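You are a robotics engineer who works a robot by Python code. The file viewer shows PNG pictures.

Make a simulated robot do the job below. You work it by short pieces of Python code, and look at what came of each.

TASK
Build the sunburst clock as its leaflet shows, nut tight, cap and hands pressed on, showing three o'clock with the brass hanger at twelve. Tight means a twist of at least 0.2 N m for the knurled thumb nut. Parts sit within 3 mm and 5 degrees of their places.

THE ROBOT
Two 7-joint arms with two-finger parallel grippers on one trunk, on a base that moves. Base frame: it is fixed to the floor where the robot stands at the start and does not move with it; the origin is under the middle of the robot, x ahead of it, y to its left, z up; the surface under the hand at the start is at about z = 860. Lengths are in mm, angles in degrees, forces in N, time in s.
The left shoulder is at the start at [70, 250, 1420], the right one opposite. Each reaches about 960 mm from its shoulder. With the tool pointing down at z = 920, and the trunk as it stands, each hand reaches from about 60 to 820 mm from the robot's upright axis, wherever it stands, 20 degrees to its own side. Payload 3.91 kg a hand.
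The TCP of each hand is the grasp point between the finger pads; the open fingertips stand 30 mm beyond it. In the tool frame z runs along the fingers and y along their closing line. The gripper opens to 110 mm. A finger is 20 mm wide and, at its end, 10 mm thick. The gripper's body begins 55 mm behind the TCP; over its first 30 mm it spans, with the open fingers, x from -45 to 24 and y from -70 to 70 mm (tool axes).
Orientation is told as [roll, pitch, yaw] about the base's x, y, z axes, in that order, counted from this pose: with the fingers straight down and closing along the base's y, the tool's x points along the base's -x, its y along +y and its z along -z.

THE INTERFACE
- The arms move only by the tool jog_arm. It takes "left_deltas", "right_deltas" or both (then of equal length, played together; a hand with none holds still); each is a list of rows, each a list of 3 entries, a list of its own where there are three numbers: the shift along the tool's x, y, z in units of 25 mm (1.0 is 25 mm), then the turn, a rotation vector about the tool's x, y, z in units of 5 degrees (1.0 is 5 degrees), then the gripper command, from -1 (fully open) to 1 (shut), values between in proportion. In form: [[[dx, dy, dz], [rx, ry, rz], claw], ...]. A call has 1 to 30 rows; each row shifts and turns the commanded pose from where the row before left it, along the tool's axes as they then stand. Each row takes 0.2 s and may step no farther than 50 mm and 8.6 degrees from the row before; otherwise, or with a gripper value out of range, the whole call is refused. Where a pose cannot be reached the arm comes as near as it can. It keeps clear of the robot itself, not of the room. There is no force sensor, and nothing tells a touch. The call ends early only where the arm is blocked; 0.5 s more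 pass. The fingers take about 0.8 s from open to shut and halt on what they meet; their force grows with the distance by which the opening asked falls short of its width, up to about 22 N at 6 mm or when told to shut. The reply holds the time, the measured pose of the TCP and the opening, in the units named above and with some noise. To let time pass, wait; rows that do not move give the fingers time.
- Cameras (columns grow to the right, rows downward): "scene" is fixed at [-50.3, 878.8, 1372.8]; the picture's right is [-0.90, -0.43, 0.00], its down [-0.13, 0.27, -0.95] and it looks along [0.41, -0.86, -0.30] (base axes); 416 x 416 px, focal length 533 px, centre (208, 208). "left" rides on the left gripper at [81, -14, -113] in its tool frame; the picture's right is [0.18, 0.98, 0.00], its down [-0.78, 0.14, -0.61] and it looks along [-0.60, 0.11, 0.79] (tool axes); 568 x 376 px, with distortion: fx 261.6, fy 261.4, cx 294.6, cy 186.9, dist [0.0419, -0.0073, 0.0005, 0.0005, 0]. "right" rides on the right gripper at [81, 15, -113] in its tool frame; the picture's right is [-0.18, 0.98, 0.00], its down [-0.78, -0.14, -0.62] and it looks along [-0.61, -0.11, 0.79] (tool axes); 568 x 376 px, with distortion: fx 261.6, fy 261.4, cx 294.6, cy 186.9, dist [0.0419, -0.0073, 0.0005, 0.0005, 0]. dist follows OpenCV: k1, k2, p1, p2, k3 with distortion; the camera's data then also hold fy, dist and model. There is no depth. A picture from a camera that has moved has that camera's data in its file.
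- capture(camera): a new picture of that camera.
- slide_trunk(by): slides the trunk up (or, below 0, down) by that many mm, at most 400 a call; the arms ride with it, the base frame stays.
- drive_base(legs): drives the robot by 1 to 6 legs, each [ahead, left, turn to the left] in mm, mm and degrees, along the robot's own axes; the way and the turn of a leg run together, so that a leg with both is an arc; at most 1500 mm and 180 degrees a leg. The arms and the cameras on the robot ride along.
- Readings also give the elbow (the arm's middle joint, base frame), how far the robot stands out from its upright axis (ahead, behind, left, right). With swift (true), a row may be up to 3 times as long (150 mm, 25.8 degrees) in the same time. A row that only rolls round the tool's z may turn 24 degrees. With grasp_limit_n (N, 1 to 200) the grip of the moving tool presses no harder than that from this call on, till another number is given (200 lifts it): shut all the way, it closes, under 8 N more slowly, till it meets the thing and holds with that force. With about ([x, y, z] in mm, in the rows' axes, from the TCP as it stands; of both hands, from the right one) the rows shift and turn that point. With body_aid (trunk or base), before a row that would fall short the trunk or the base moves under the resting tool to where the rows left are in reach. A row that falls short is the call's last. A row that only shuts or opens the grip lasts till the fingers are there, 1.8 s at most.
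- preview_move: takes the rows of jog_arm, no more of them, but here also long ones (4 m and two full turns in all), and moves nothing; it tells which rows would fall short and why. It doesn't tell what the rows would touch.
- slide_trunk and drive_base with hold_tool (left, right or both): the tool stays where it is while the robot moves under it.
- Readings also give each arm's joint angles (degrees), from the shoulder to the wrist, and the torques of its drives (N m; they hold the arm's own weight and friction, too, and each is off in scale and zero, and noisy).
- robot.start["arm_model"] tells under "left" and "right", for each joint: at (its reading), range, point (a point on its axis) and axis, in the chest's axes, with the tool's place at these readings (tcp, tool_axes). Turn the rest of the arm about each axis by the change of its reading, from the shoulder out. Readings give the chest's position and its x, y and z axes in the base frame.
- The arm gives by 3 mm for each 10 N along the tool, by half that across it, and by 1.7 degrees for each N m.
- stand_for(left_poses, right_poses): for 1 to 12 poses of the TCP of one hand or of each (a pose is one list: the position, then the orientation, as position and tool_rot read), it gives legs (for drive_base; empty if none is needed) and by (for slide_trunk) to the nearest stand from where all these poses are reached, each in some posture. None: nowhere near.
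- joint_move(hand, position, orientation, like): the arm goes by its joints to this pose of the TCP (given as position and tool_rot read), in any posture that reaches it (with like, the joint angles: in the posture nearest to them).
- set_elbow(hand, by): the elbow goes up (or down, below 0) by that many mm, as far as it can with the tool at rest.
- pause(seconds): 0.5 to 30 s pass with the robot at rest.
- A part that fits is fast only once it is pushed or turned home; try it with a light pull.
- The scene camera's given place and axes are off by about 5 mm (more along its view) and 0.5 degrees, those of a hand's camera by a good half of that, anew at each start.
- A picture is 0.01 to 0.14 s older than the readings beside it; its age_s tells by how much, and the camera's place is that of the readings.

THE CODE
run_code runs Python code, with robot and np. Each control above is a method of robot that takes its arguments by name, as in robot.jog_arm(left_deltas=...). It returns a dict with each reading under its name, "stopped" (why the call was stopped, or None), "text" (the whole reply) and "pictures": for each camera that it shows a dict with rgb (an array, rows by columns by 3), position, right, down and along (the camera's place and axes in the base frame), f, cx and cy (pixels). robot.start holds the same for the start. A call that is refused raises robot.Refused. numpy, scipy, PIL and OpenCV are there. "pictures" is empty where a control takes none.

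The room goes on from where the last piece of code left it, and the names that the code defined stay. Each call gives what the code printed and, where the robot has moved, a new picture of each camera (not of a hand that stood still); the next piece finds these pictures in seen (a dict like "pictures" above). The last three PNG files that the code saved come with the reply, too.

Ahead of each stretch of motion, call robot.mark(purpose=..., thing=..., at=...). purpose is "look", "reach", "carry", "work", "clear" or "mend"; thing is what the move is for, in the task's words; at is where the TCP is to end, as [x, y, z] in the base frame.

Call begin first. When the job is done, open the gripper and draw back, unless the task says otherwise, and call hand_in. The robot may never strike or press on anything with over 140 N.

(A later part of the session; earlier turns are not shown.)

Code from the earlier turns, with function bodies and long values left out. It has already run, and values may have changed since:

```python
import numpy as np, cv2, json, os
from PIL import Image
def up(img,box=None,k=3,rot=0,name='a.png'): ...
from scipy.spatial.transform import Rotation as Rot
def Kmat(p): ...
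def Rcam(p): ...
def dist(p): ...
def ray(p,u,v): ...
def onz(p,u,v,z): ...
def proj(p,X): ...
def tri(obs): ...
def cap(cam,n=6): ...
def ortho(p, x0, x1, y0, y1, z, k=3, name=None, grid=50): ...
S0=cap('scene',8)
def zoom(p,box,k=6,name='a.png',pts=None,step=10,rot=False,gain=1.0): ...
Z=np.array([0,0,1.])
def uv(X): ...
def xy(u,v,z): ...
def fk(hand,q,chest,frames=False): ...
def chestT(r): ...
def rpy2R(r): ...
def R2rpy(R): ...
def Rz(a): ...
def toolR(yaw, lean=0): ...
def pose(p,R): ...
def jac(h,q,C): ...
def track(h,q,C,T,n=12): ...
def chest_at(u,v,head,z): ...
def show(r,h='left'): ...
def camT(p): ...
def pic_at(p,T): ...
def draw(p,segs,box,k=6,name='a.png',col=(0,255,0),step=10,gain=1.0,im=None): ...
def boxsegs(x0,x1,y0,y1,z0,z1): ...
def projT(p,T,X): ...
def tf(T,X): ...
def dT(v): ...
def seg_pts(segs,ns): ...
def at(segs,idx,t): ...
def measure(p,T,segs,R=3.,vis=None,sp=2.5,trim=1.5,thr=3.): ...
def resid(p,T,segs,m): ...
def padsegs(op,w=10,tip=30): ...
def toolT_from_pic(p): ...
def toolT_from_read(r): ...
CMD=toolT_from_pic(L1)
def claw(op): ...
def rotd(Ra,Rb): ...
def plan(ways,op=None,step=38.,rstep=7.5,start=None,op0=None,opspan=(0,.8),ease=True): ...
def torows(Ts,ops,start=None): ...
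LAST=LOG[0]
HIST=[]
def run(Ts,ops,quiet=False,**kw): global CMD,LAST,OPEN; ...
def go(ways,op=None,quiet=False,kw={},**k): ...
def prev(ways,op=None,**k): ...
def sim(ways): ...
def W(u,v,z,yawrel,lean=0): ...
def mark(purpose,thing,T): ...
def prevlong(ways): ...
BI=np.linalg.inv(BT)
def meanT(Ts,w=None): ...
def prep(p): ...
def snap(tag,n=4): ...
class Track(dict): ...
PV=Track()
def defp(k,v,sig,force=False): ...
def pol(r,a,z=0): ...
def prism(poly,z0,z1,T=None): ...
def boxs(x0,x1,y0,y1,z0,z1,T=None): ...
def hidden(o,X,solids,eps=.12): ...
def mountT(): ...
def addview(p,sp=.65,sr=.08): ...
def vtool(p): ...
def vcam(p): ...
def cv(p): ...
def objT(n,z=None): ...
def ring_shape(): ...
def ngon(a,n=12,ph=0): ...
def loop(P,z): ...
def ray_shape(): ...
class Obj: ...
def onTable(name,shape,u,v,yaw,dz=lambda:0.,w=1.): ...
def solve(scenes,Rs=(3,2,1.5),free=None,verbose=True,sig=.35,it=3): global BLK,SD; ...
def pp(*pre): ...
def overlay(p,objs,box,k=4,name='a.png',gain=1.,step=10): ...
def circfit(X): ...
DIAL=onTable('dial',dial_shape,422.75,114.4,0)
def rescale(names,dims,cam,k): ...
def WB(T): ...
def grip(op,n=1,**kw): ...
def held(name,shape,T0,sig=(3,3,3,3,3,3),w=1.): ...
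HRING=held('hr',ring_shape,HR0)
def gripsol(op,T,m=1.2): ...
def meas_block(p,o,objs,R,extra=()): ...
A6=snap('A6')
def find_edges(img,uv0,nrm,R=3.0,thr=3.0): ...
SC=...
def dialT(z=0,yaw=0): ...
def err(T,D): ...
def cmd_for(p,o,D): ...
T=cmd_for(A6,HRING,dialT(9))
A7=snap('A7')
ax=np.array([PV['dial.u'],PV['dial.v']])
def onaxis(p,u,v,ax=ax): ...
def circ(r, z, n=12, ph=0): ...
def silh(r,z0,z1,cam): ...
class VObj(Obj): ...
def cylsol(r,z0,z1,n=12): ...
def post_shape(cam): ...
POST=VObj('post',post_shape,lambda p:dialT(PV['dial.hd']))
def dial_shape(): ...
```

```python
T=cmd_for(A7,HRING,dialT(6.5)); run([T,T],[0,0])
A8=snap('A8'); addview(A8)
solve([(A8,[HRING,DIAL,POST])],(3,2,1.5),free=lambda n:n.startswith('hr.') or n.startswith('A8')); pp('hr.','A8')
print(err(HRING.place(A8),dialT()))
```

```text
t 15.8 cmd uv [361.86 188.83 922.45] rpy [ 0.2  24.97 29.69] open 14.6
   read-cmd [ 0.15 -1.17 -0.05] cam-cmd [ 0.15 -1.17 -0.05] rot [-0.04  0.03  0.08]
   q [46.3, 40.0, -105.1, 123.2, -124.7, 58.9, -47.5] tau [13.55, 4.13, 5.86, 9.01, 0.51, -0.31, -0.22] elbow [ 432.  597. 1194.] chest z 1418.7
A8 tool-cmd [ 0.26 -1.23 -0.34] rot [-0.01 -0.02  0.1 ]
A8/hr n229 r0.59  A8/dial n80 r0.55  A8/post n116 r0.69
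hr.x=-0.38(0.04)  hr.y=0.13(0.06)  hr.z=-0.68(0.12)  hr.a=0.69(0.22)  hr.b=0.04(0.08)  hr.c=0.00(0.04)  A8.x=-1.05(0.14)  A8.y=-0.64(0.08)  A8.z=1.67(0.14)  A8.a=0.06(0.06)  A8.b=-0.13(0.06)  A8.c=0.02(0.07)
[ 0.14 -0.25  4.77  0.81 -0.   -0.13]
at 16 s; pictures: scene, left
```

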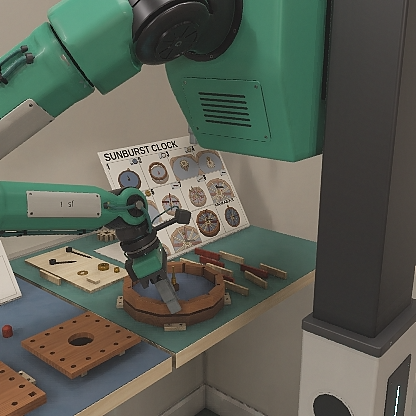

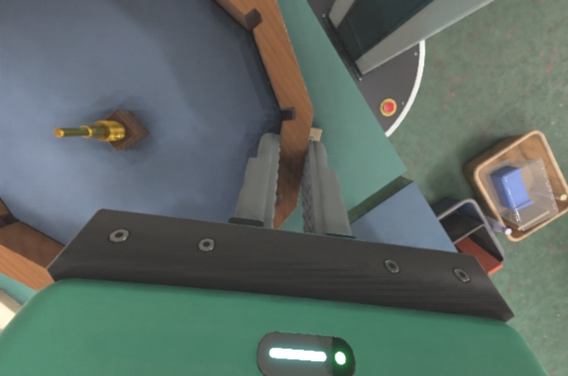

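```python
A8b=snap('A8b'); addview(A8b)
for n in 'xyzabc': PV['hr.'+n]=dict(zip('xyzabc',[-.31,-.06,-.26,-.25,-.14,.06]))[n]
solve([(A8b,[HRING,DIAL,POST])],(5,3,2,1.5),free=lambda n:n.startswith('hr.') or n.startswith('A8b')); pp('hr.','A8b')
print(err(HRING.place(A8b),dialT()))
d=np.clip(128+3*(A8['rgb'].astype(int)-A8b['rgb']),0,255).astype(np.uint8); d2=np.clip(128+3*(A7['rgb'].astype(int)-A8b['rgb']),0,255).astype(np.uint8); Image.fromarray(np.vstack([d,d2])).resize((852,1128)).save('b.png')
overlay(A8b,[HRING,DIAL,POST],(0,0,450,300),3.2,'a.png',step=20);
```

```text
A8b tool-cmd [ 0.26 -1.23 -0.34] rot [-0.01 -0.02  0.1 ]
A8b/hr n231 r0.56  A8b/dial n80 r0.49  A8b/post n116 r0.69
hr.x=-0.38(0.04)  hr.y=0.12(0.06)  hr.z=-0.68(0.12)  hr.a=0.70(0.22)  hr.b=0.04(0.08)  hr.c=-0.00(0.04)  A8b.x=-1.06(0.14)  A8b.y=-0.63(0.08)  A8b.z=1.66(0.14)  A8b.a=0.06(0.06)  A8b.b=-0.13(0.06)  A8b.c=0.02(0.07)
[ 0.15 -0.24  4.77  0.83 -0.   -0.14]
at 16 s; pictures: b.png, a.png
```

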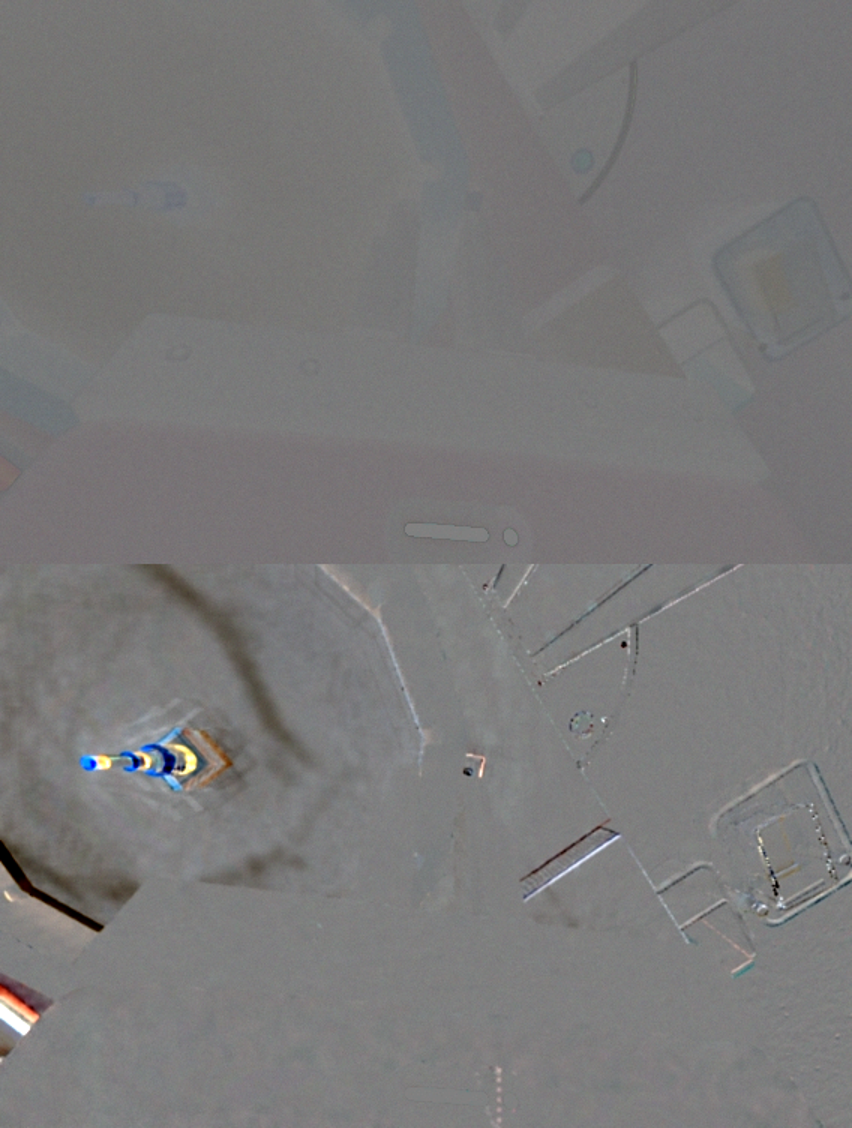

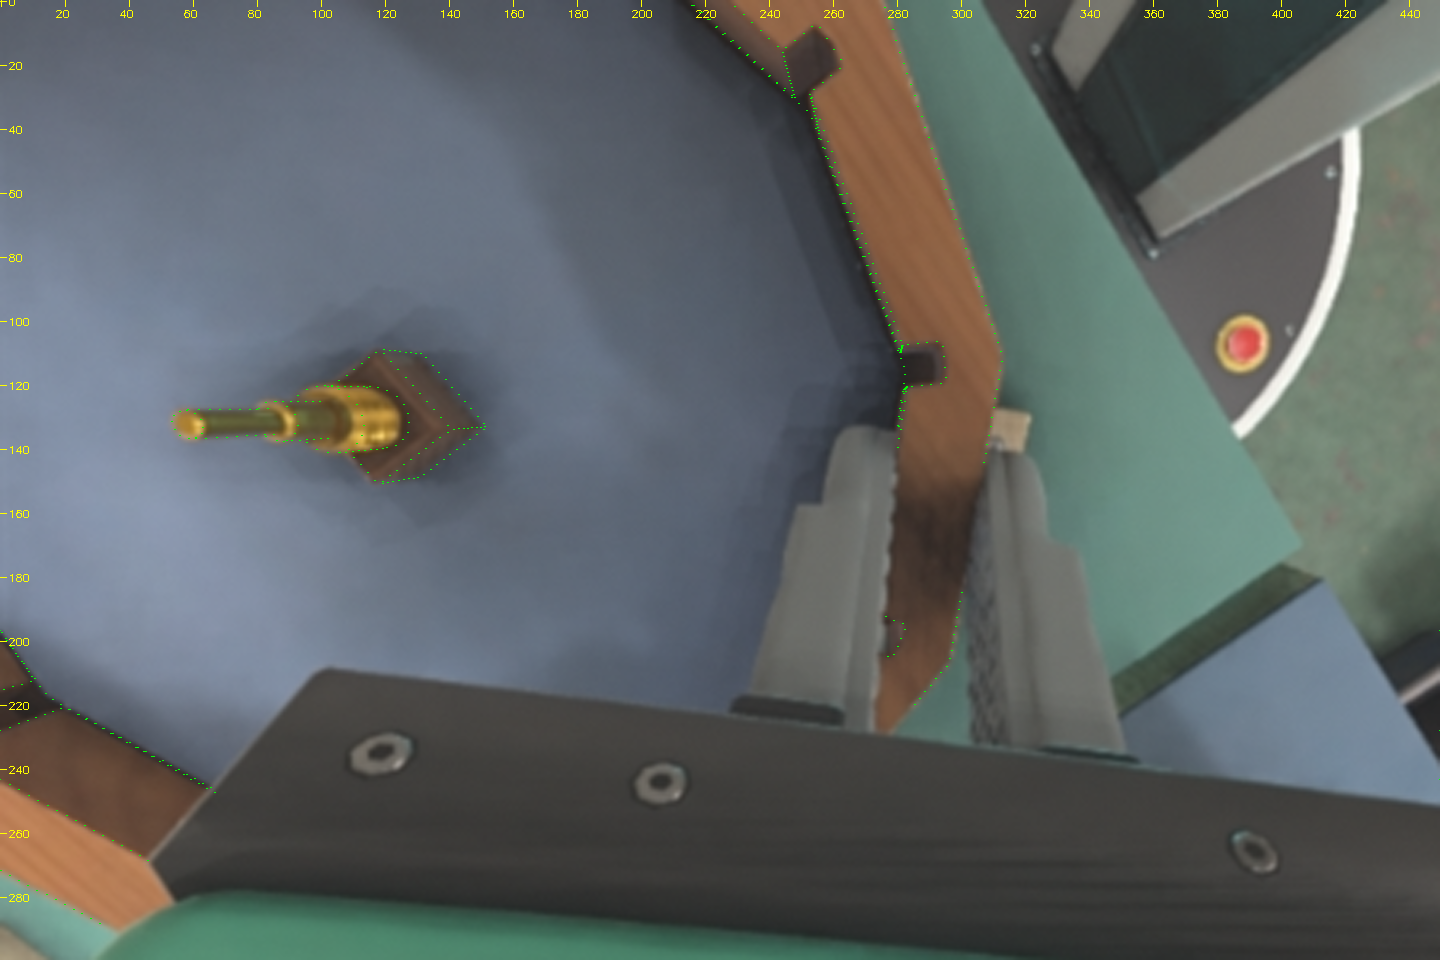

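```python
for n in 'xyzabc': PV['hr.'+n]=dict(zip('xyzabc',[-.31,-.06,-.26,-.25,-.14,.06]))[n]; PV['A8b.'+n]=0
print(tri([(cv(A7),68,131.5),(cv(A6),118.5,131.3)])[0], proj(cv(A8b),[422.6,114.35,936.4]))
solve([(A8b,[POST])],(6,4,3,2,1.5),free=lambda n:n.startswith('A8b')); pp('A8b')
print(err(HRING.place(A8b),dialT()))
overlay(A8b,[POST],(45,100,165,160),11,'a.png',gain=1.5); zoom(A8b,(0,170,100,300),8,'b.png',gain=1.8); overlay(A8b,[HRING,DIAL],(190,0,320,150),8,'c.png',gain=1.8);
```

```text
[422.39 114.52 936.6 ] [[ 60.06 132.44]]
A8b/post n116 r0.33
A8b.x=-0.08(0.23)  A8b.y=0.62(0.25)  A8b.z=0.16(0.32)  A8b.a=-0.02(0.08)  A8b.b=-0.00(0.07)  A8b.c=-0.01(0.08)
[-0.96  0.24  6.85 -0.15 -0.03 -0.08]
at 16 s; pictures: a.png, b.png, c.png
```

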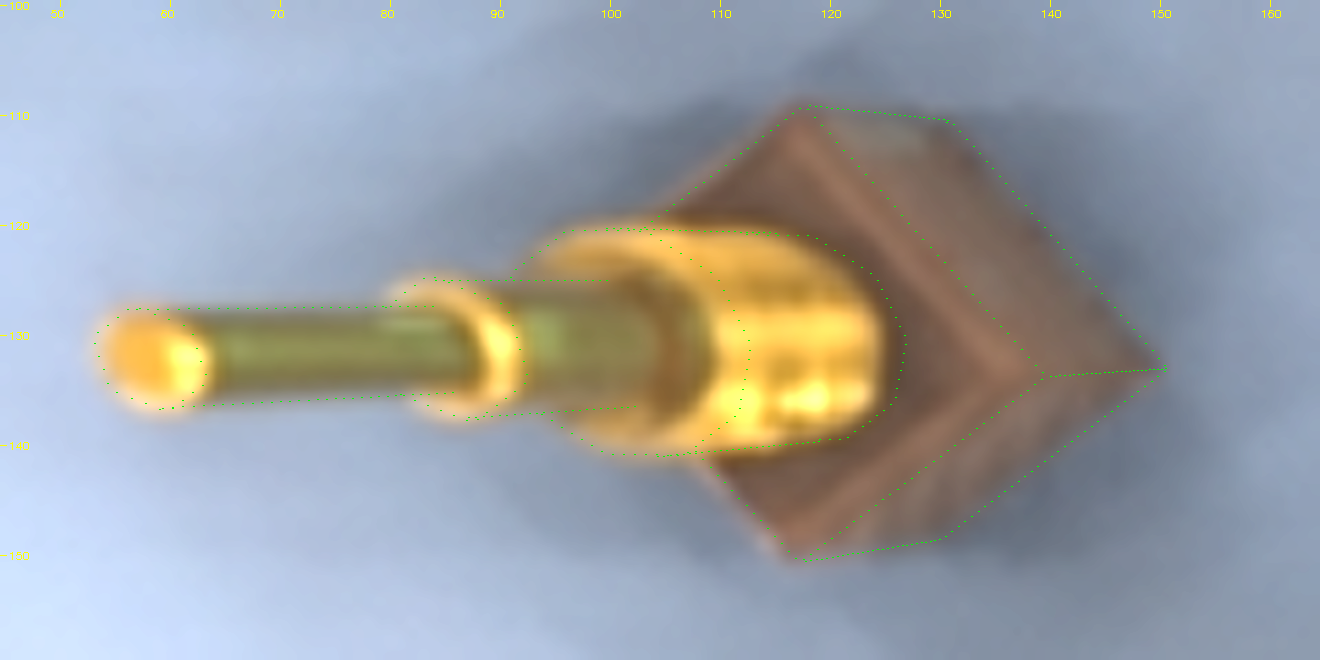

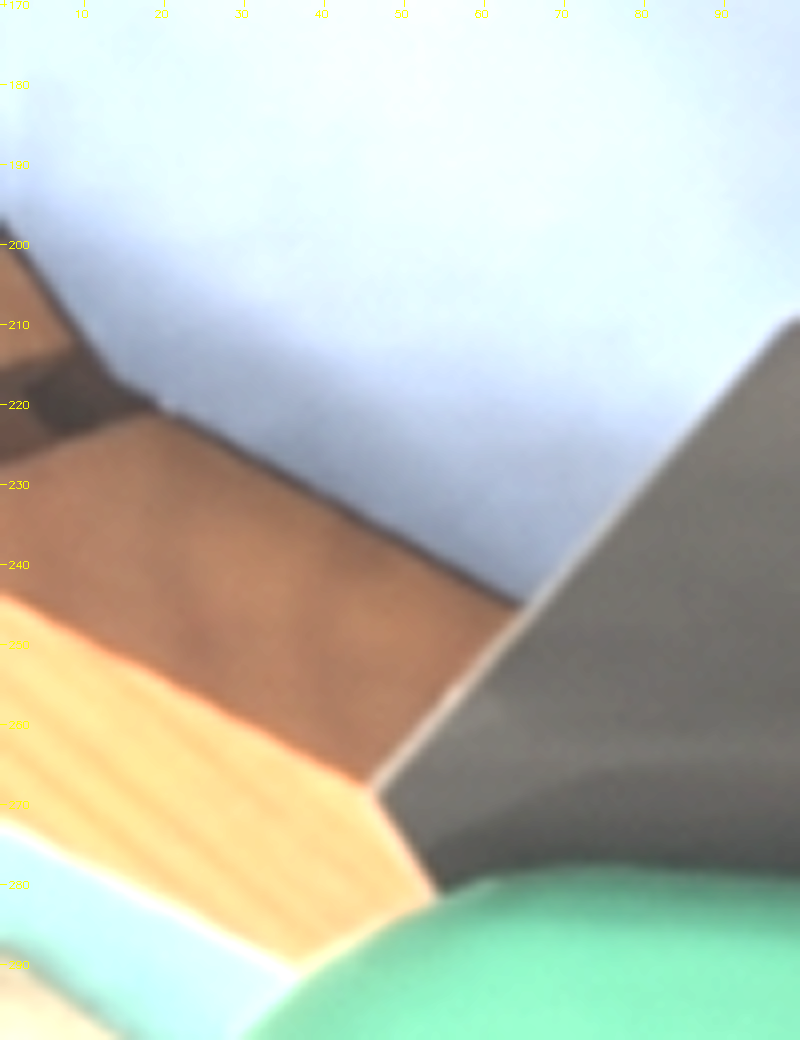

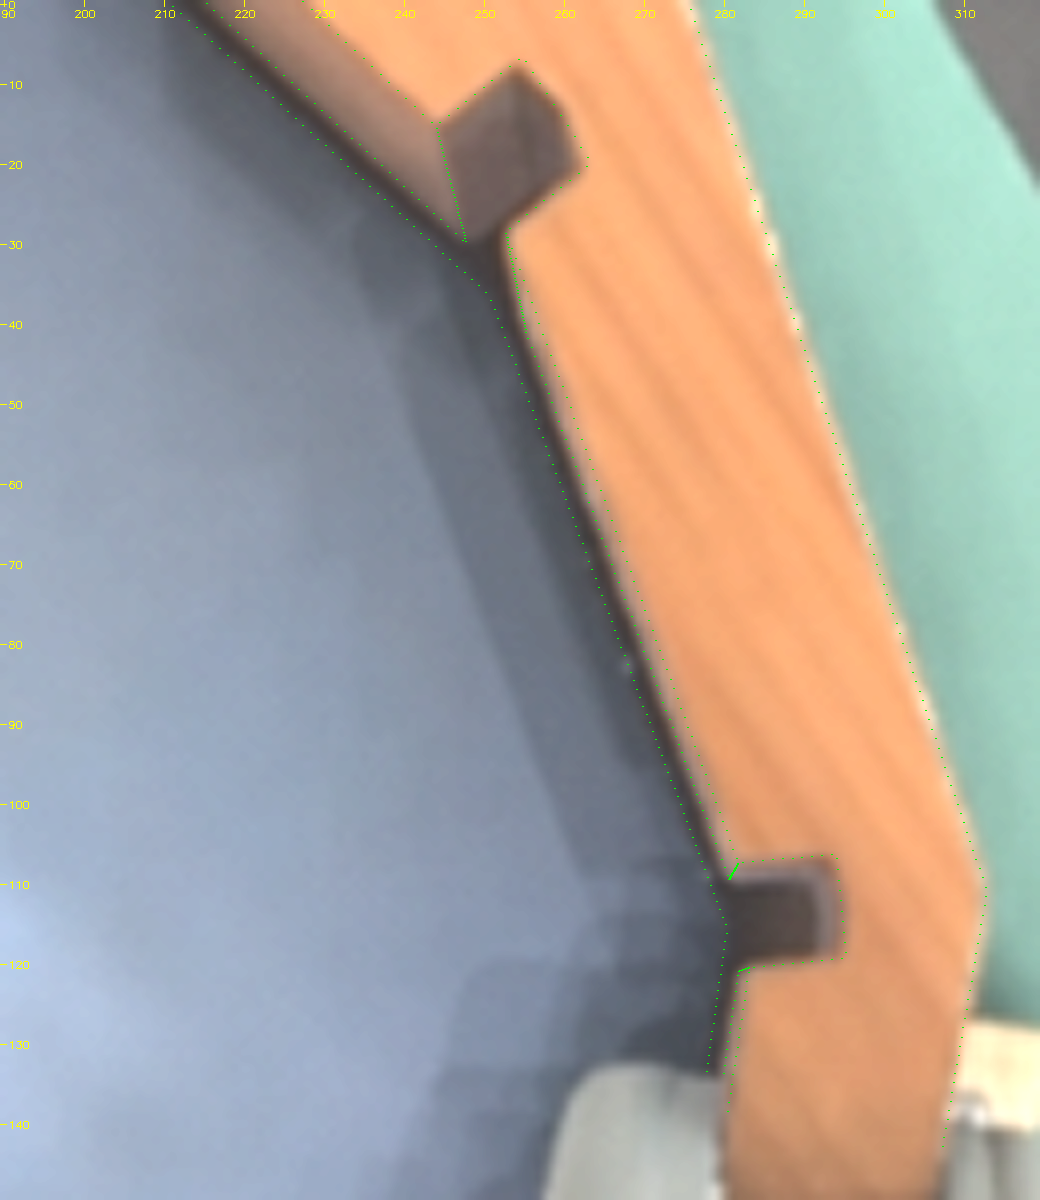

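```python
def shift(du=0,dv=0,dz=0,T=None):
    T=(CMD if T is None else T).copy(); T[:3,3]+=xy(du,dv,dz); return T
run([shift(.8,-.2,-.5)],[0])
A9=snap('A9'); addview(A9)
solve([(A9,[POST])],(6,4,3,2,1.5),free=lambda n:n.startswith('A9')); pp('A9')
print(err(HRING.place(A9),dialT()))
zoom(A9,(0,170,100,300),8,'b.png',gain=1.8); zoom(A9,(190,0,320,150),8,'c.png',gain=1.8);
```

```text
t 16.3 cmd uv [362.66 188.63 921.95] rpy [ 0.2  24.97 29.69] open 14.6
   read-cmd [ 0.54 -1.15  1.05] cam-cmd [ 0.54 -1.15  1.05] rot [-0.04  0.03  0.08]
   q [46.4, 39.9, -105.0, 123.1, -124.5, 58.9, -47.5] tau [13.66, 3.85, 5.72, 9.1, 0.5, -0.22, -0.22] elbow [ 432.  597. 1194.] chest z 1418.7
A9 tool-cmd [ 0.91 -0.61  0.97] rot [-0.03 -0.01  0.05]
A9/post n113 r0.32
A9.x=0.56(0.23)  A9.y=0.21(0.25)  A9.z=0.78(0.32)  A9.a=-0.02(0.07)  A9.b=-0.01(0.07)  A9.c=0.01(0.08)
[ 0.2  -0.19  7.31 -0.13 -0.01 -0.07]
at 16 s; pictures: scene, b.png, c.png
```

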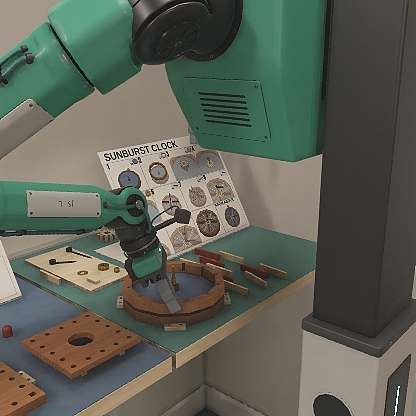

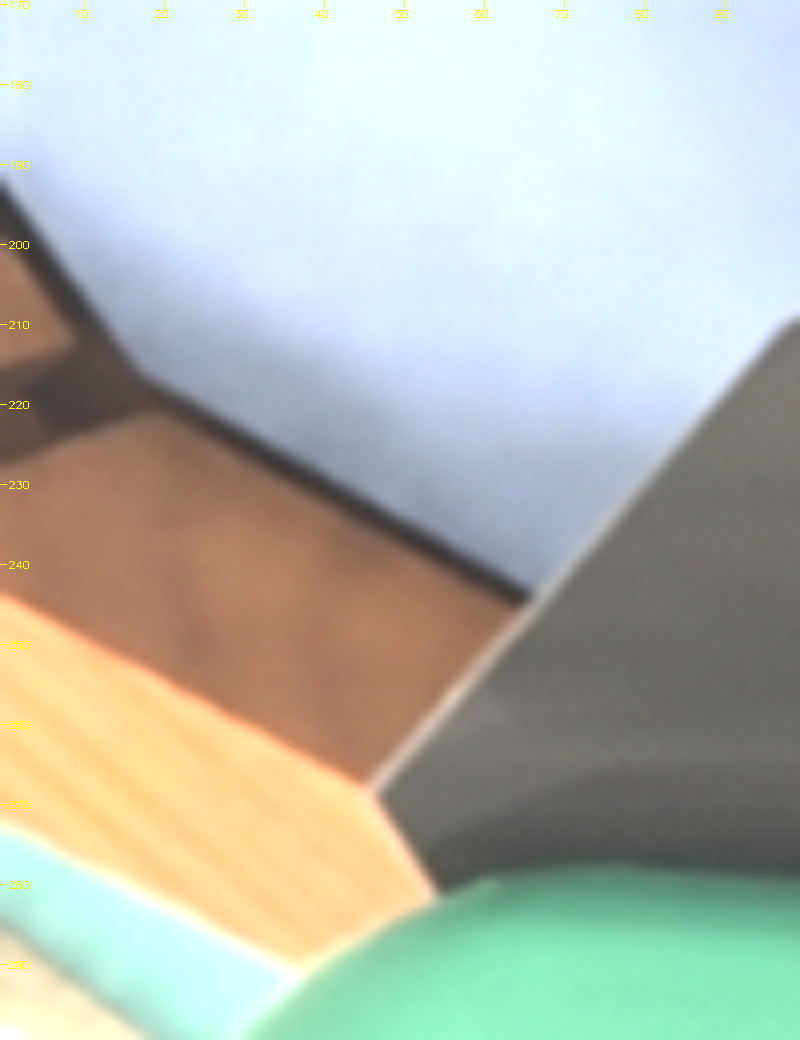

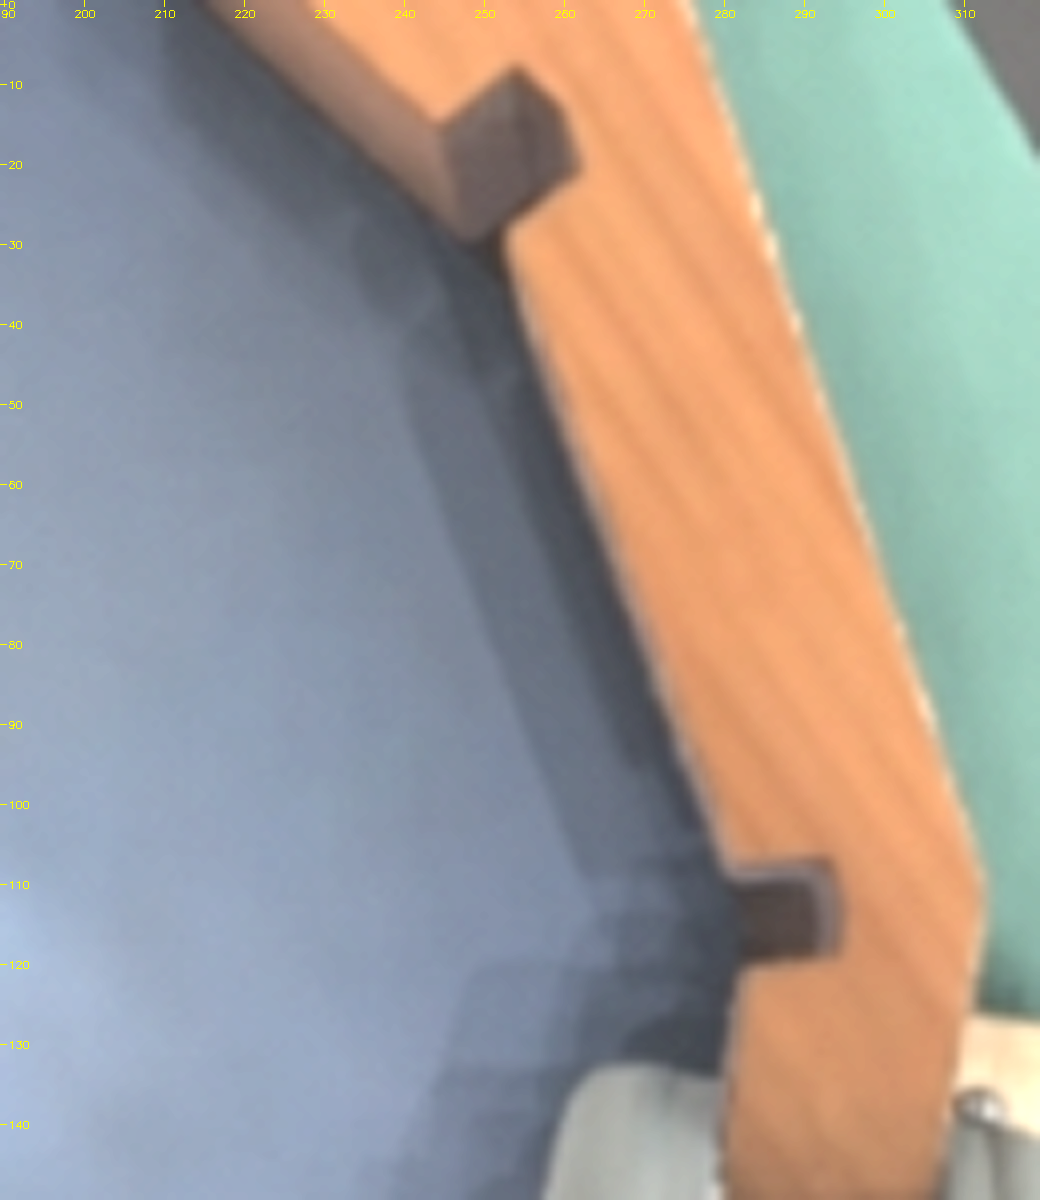

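```python
run([shift(-.2,.1,-1.5),shift(-.2,.1,-3.8),shift(-.2,.1,-6.0)],[0]*3)
A10=snap('A10'); addview(A10)
solve([(A10,[POST])],(6,4,3,2,1.5),free=lambda n:n.startswith('A10')); pp('A10')
print(err(HRING.place(A10),dialT()))
d2=np.clip(128+3*(A10['rgb'].astype(int)-A9['rgb']),0,255).astype(np.uint8); Image.fromarray(d2).resize((1136,752)).save('a.png')
overlay(A10,[HRING],(0,170,100,300),8,'b.png',gain=1.8); overlay(A10,[POST],(35,100,165,160),10,'c.png',gain=1.5);
```

```text
t 17.1 cmd uv [362.46 188.73 915.95] rpy [ 0.2  24.97 29.69] open 14.6
   read-cmd [-1.12  0.62  2.85] cam-cmd [-1.12  0.62  2.85] rot [-0.04  0.03  0.08]
   q [46.1, 39.8, -105.1, 122.4, -124.6, 58.4, -48.1] tau [12.1, 3.63, 5.41, 6.54, 0.1, -0.38, -0.13] elbow [ 431.  600. 1191.] chest z 1418.8
A10 tool-cmd [-0.21 -0.31  2.19] rot [-0.01  0.02  0.13]
A10/post n123 r0.26
A10.x=-0.38(0.22)  A10.y=-0.10(0.25)  A10.z=0.48(0.30)  A10.a=-0.01(0.07)  A10.b=0.02(0.06)  A10.c=-0.01(0.08)
[-0.27  0.57  2.52 -0.22 -0.01 -0.11]
at 17 s; pictures: scene, left, a.png, b.png, c.png
```

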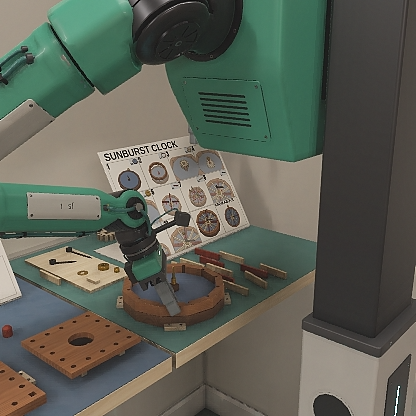

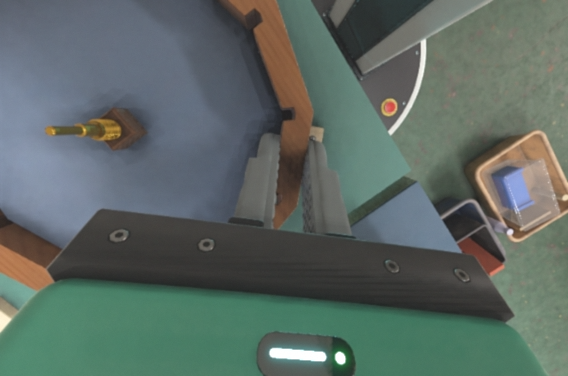

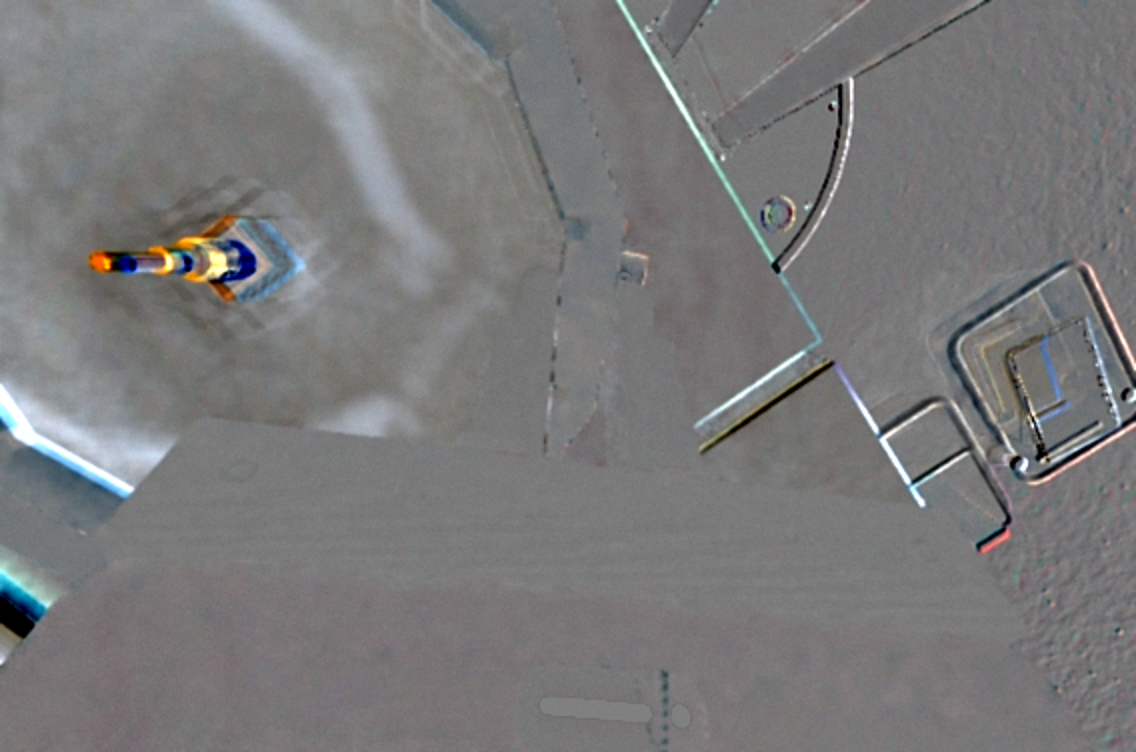

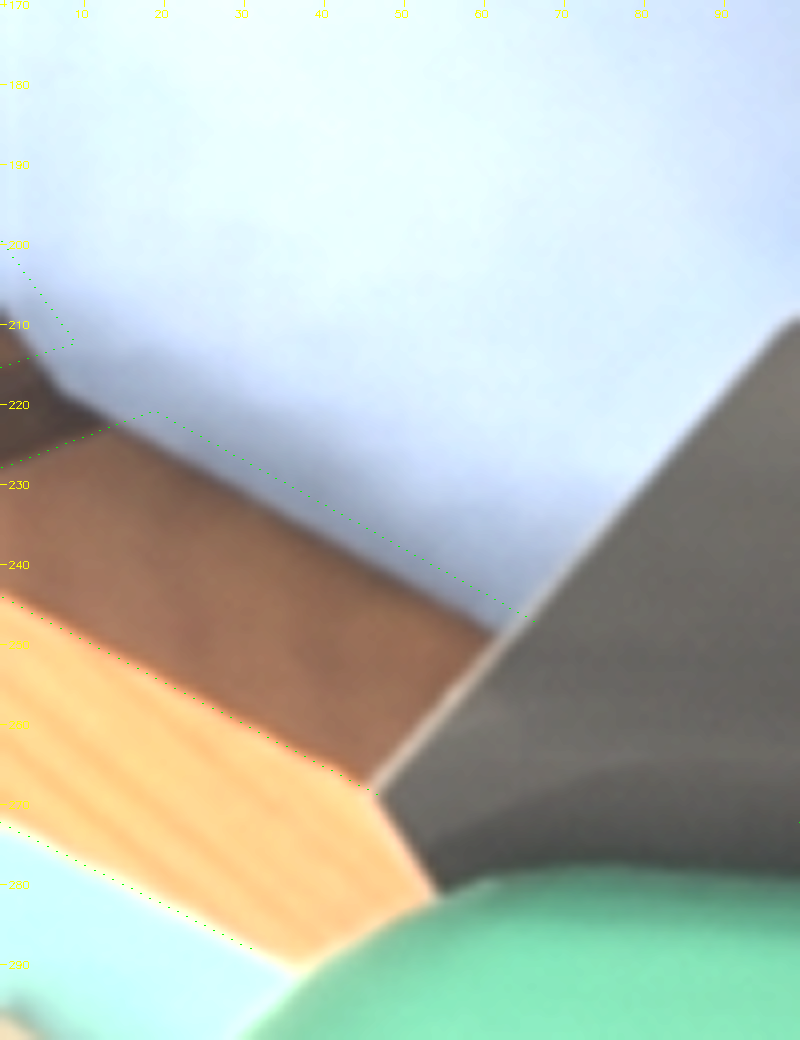

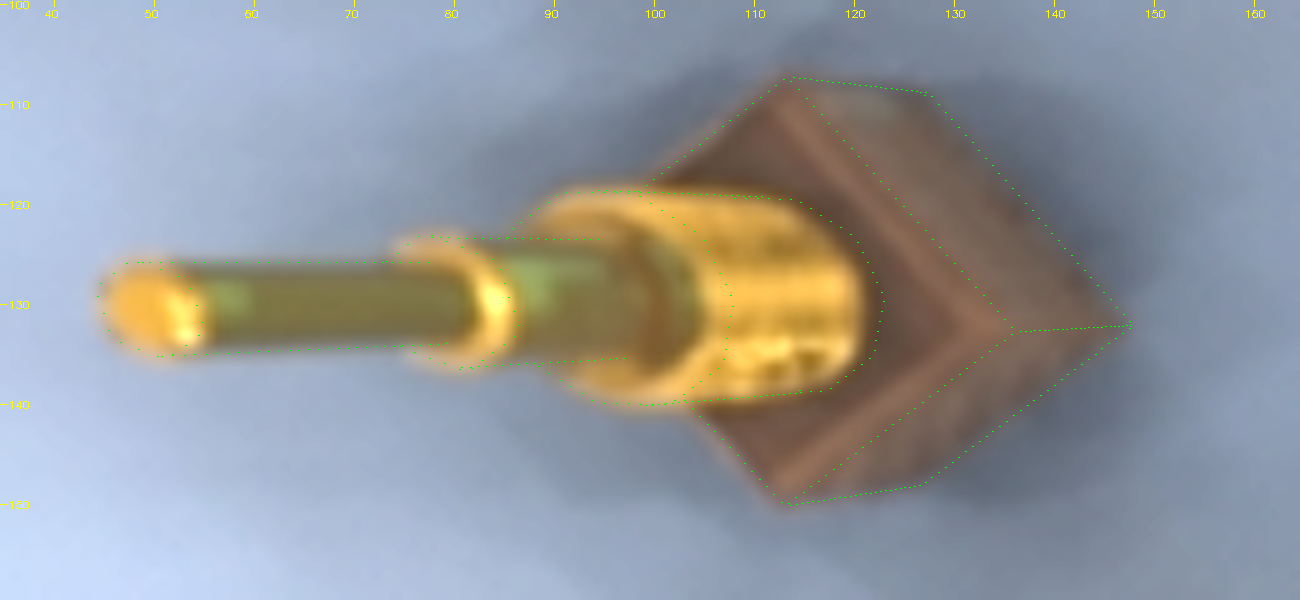

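```python
def JT(r):
    E,J=jac('left',r['left_joint angles'],chestT(r)); J=J.copy(); J[:3]=BI[:3,:3]@J[:3]*180/np.pi/1000; J[3:]=BI[:3,:3]@J[3:]/200*180/np.pi; return J.T
TS=np.array([.5,.3,.25,.25,.06,.06,.05])
def force(r,ref,full=False):
    """outside force on the tool (bench axes) from the change of the drives' torques against free readings ref"""
    d=np.array(r['left_joint torques'])-np.mean([x['left_joint torques'] for x in ref],0); A=-JT(r)
    if full: A2=np.vstack([A/TS[:,None],np.diag([1/30]*3+[1/.5]*3)]); x=np.linalg.lstsq(A2,np.r_[d/TS,np.zeros(6)],rcond=None)[0]; return x,d-A@x
    x=np.linalg.lstsq(A[:,:3]/TS[:,None],d/TS,rcond=None)[0]; return x,d-A[:,:3]@x
print(JT(LAST)); print(force(LAST,[h['r'] for h in HIST[-4:-1]])); print(force(LAST,[h['r'] for h in HIST[-4:-1]],True))
for h in HIST[-5:]: print(h['r']['left_joint torques'])
S2=cap('scene',4); zoom(S2,(110,250,240,335),10,'a.png',gain=1.5); zoom(S0,(110,250,240,335),10,'b.png',gain=1.5);
```

```text
[[ 0.5   0.    0.16 -0.   -1.    0.  ]
 [ 0.12  0.46 -0.12  0.69  0.    0.72]
 [ 0.41 -0.19  0.19 -0.55 -0.64  0.53]
 [-0.29 -0.18  0.34 -0.79  0.2  -0.58]
 [-0.15 -0.    0.05  0.07  0.97  0.23]
 [-0.02  0.18 -0.05  0.95  0.   -0.31]
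 [ 0.   -0.    0.    0.3   0.3   0.91]]
(array([-0.68,  2.51,  6.92]), array([-0.37, -0.1 ,  0.4 , -0.39,  0.08,  0.01,  0.06]))
(array([-1.77,  3.26,  7.4 , -0.12, -0.28,  0.06]), array([-0.56,  0.02,  0.19, -0.03,  0.01,  0.01, -0.01]))
[13.3, 3.98, 5.88, 8.82, 0.42, -0.25, -0.11]
[12.42, 3.95, 5.18, 9.0, 0.4, -0.36, -0.12]
[13.55, 4.13, 5.86, 9.01, 0.51, -0.31, -0.22]
[13.66, 3.85, 5.72, 9.1, 0.5, -0.22, -0.22]
[12.1, 3.63, 5.41, 6.54, 0.1, -0.38, -0.13]
at 17 s; pictures: a.png, b.png
```

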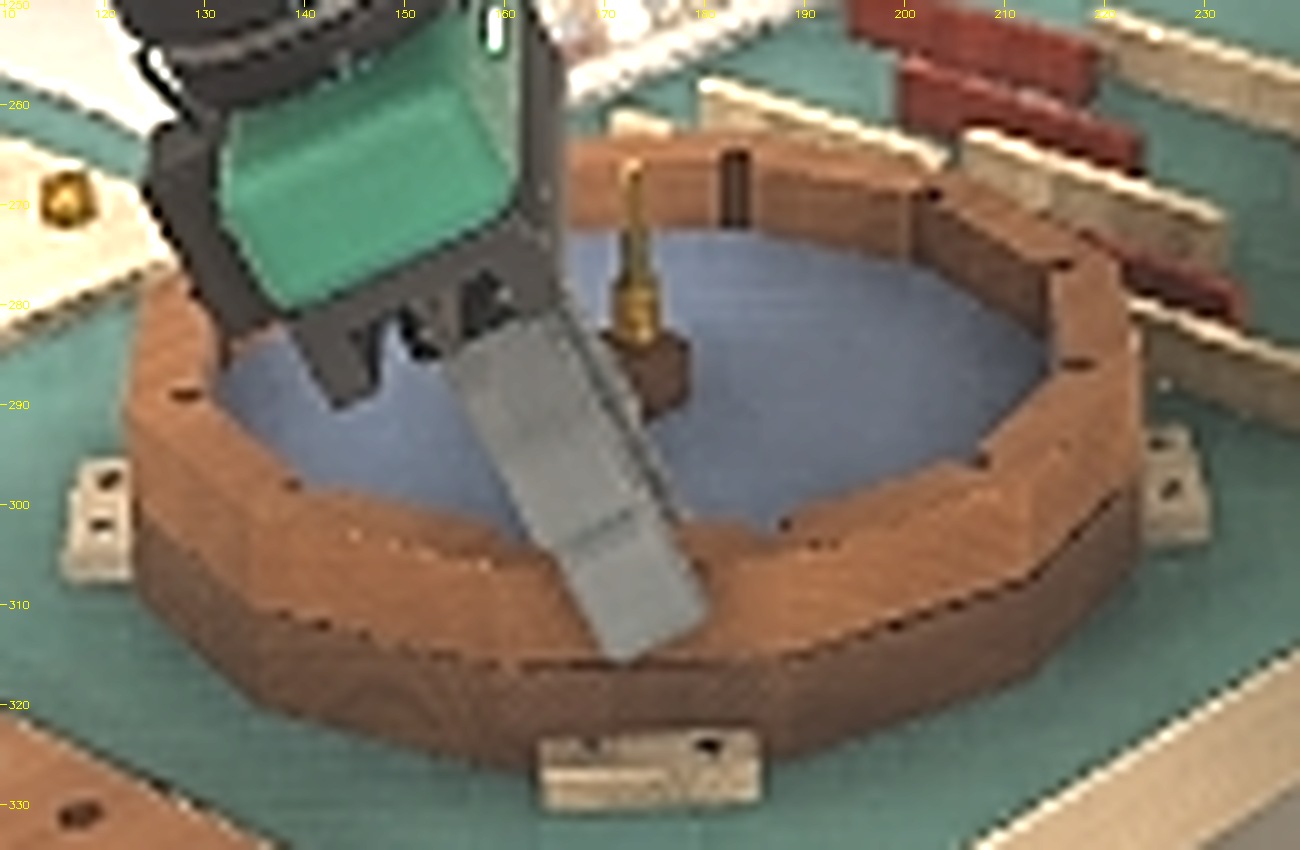

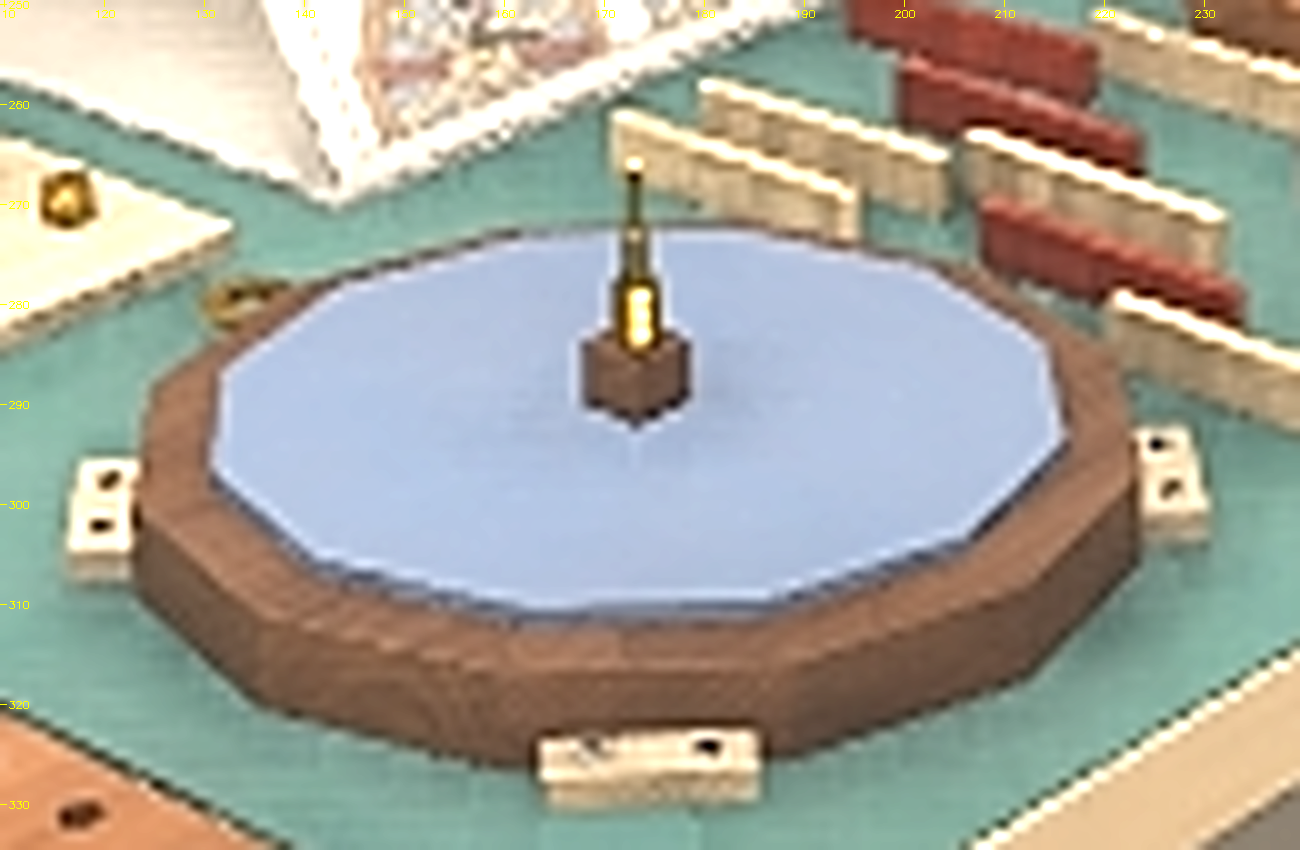

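```python
mark('clear','ring',CMD)
run([shift(0,0,1.5),shift(0,0,1.5)],[0,32])
print(force(LAST,[h['r'] for h in HIST[-5:-2]]))
A11=snap('A11'); addview(A11)
solve([(A11,[POST])],(6,4,3,2,1.5),free=lambda n:n.startswith('A11')); pp('A11')
for n in ('x','y','c'): defp('rg.'+n,0,.7)
defp('rg.z',0,2);defp('rg.a',0,.5);defp('rg.b',0,.5)
RG=Obj('rg',ring_shape,lambda p:dialT()@dT(np.array([PV['rg.'+n] for n in 'xyzabc'])))
D0=Obj('dial0',dial_shape,lambda p:dialT(),0)
solve([(A11,[POST,RG,D0])],(5,3,2,1.5),free=lambda n:n.startswith('A11') or n.startswith('rg.')); pp('A11','rg.')
overlay(A11,[RG,POST,D0],(0,0,450,300),3.2,'a.png',step=20);
S2=cap('scene',4); zoom(S2,(110,250,240,335),10,'b.png',gain=1.5);
```

```text
t 17.8 cmd uv [362.46 188.73 917.45] rpy [ 0.2  24.97 29.69] open 31.8
   read-cmd [-1.48  0.41  1.45] cam-cmd [-1.48  0.41  1.45] rot [-0.04  0.03  0.08]
   q [46.0, 39.8, -105.1, 122.5, -124.7, 58.5, -48.0] tau [11.99, 5.07, 5.2, 8.18, 0.35, -0.32, -0.14] elbow [ 431.  600. 1191.] chest z 1418.7
(array([0.01, 0.42, 2.71]), array([-0.79,  0.96,  0.06, -0.01,  0.02, -0.09,  0.05]))
A11 tool-cmd [-0.57 -0.48  0.8 ] rot [-0.01  0.01  0.12]
A11/post n121 r0.25
A11.x=-0.46(0.22)  A11.y=0.43(0.25)  A11.z=0.35(0.30)  A11.a=-0.02(0.07)  A11.b=-0.00(0.06)  A11.c=-0.02(0.08)
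A11/post n54 r0.20  A11/rg n203 r0.33
A11.x=-0.57(0.24)  A11.y=0.28(0.28)  A11.z=0.53(0.33)  A11.a=-0.01(0.08)  A11.b=-0.01(0.07)  A11.c=-0.01(0.08)  rg.x=-0.26(0.24)  rg.y=0.23(0.19)  rg.c=-0.21(0.10)  rg.z=1.73(0.43)  rg.a=0.15(0.29)  rg.b=-0.01(0.10)
at 18 s; pictures: scene, left, a.png, b.png
```

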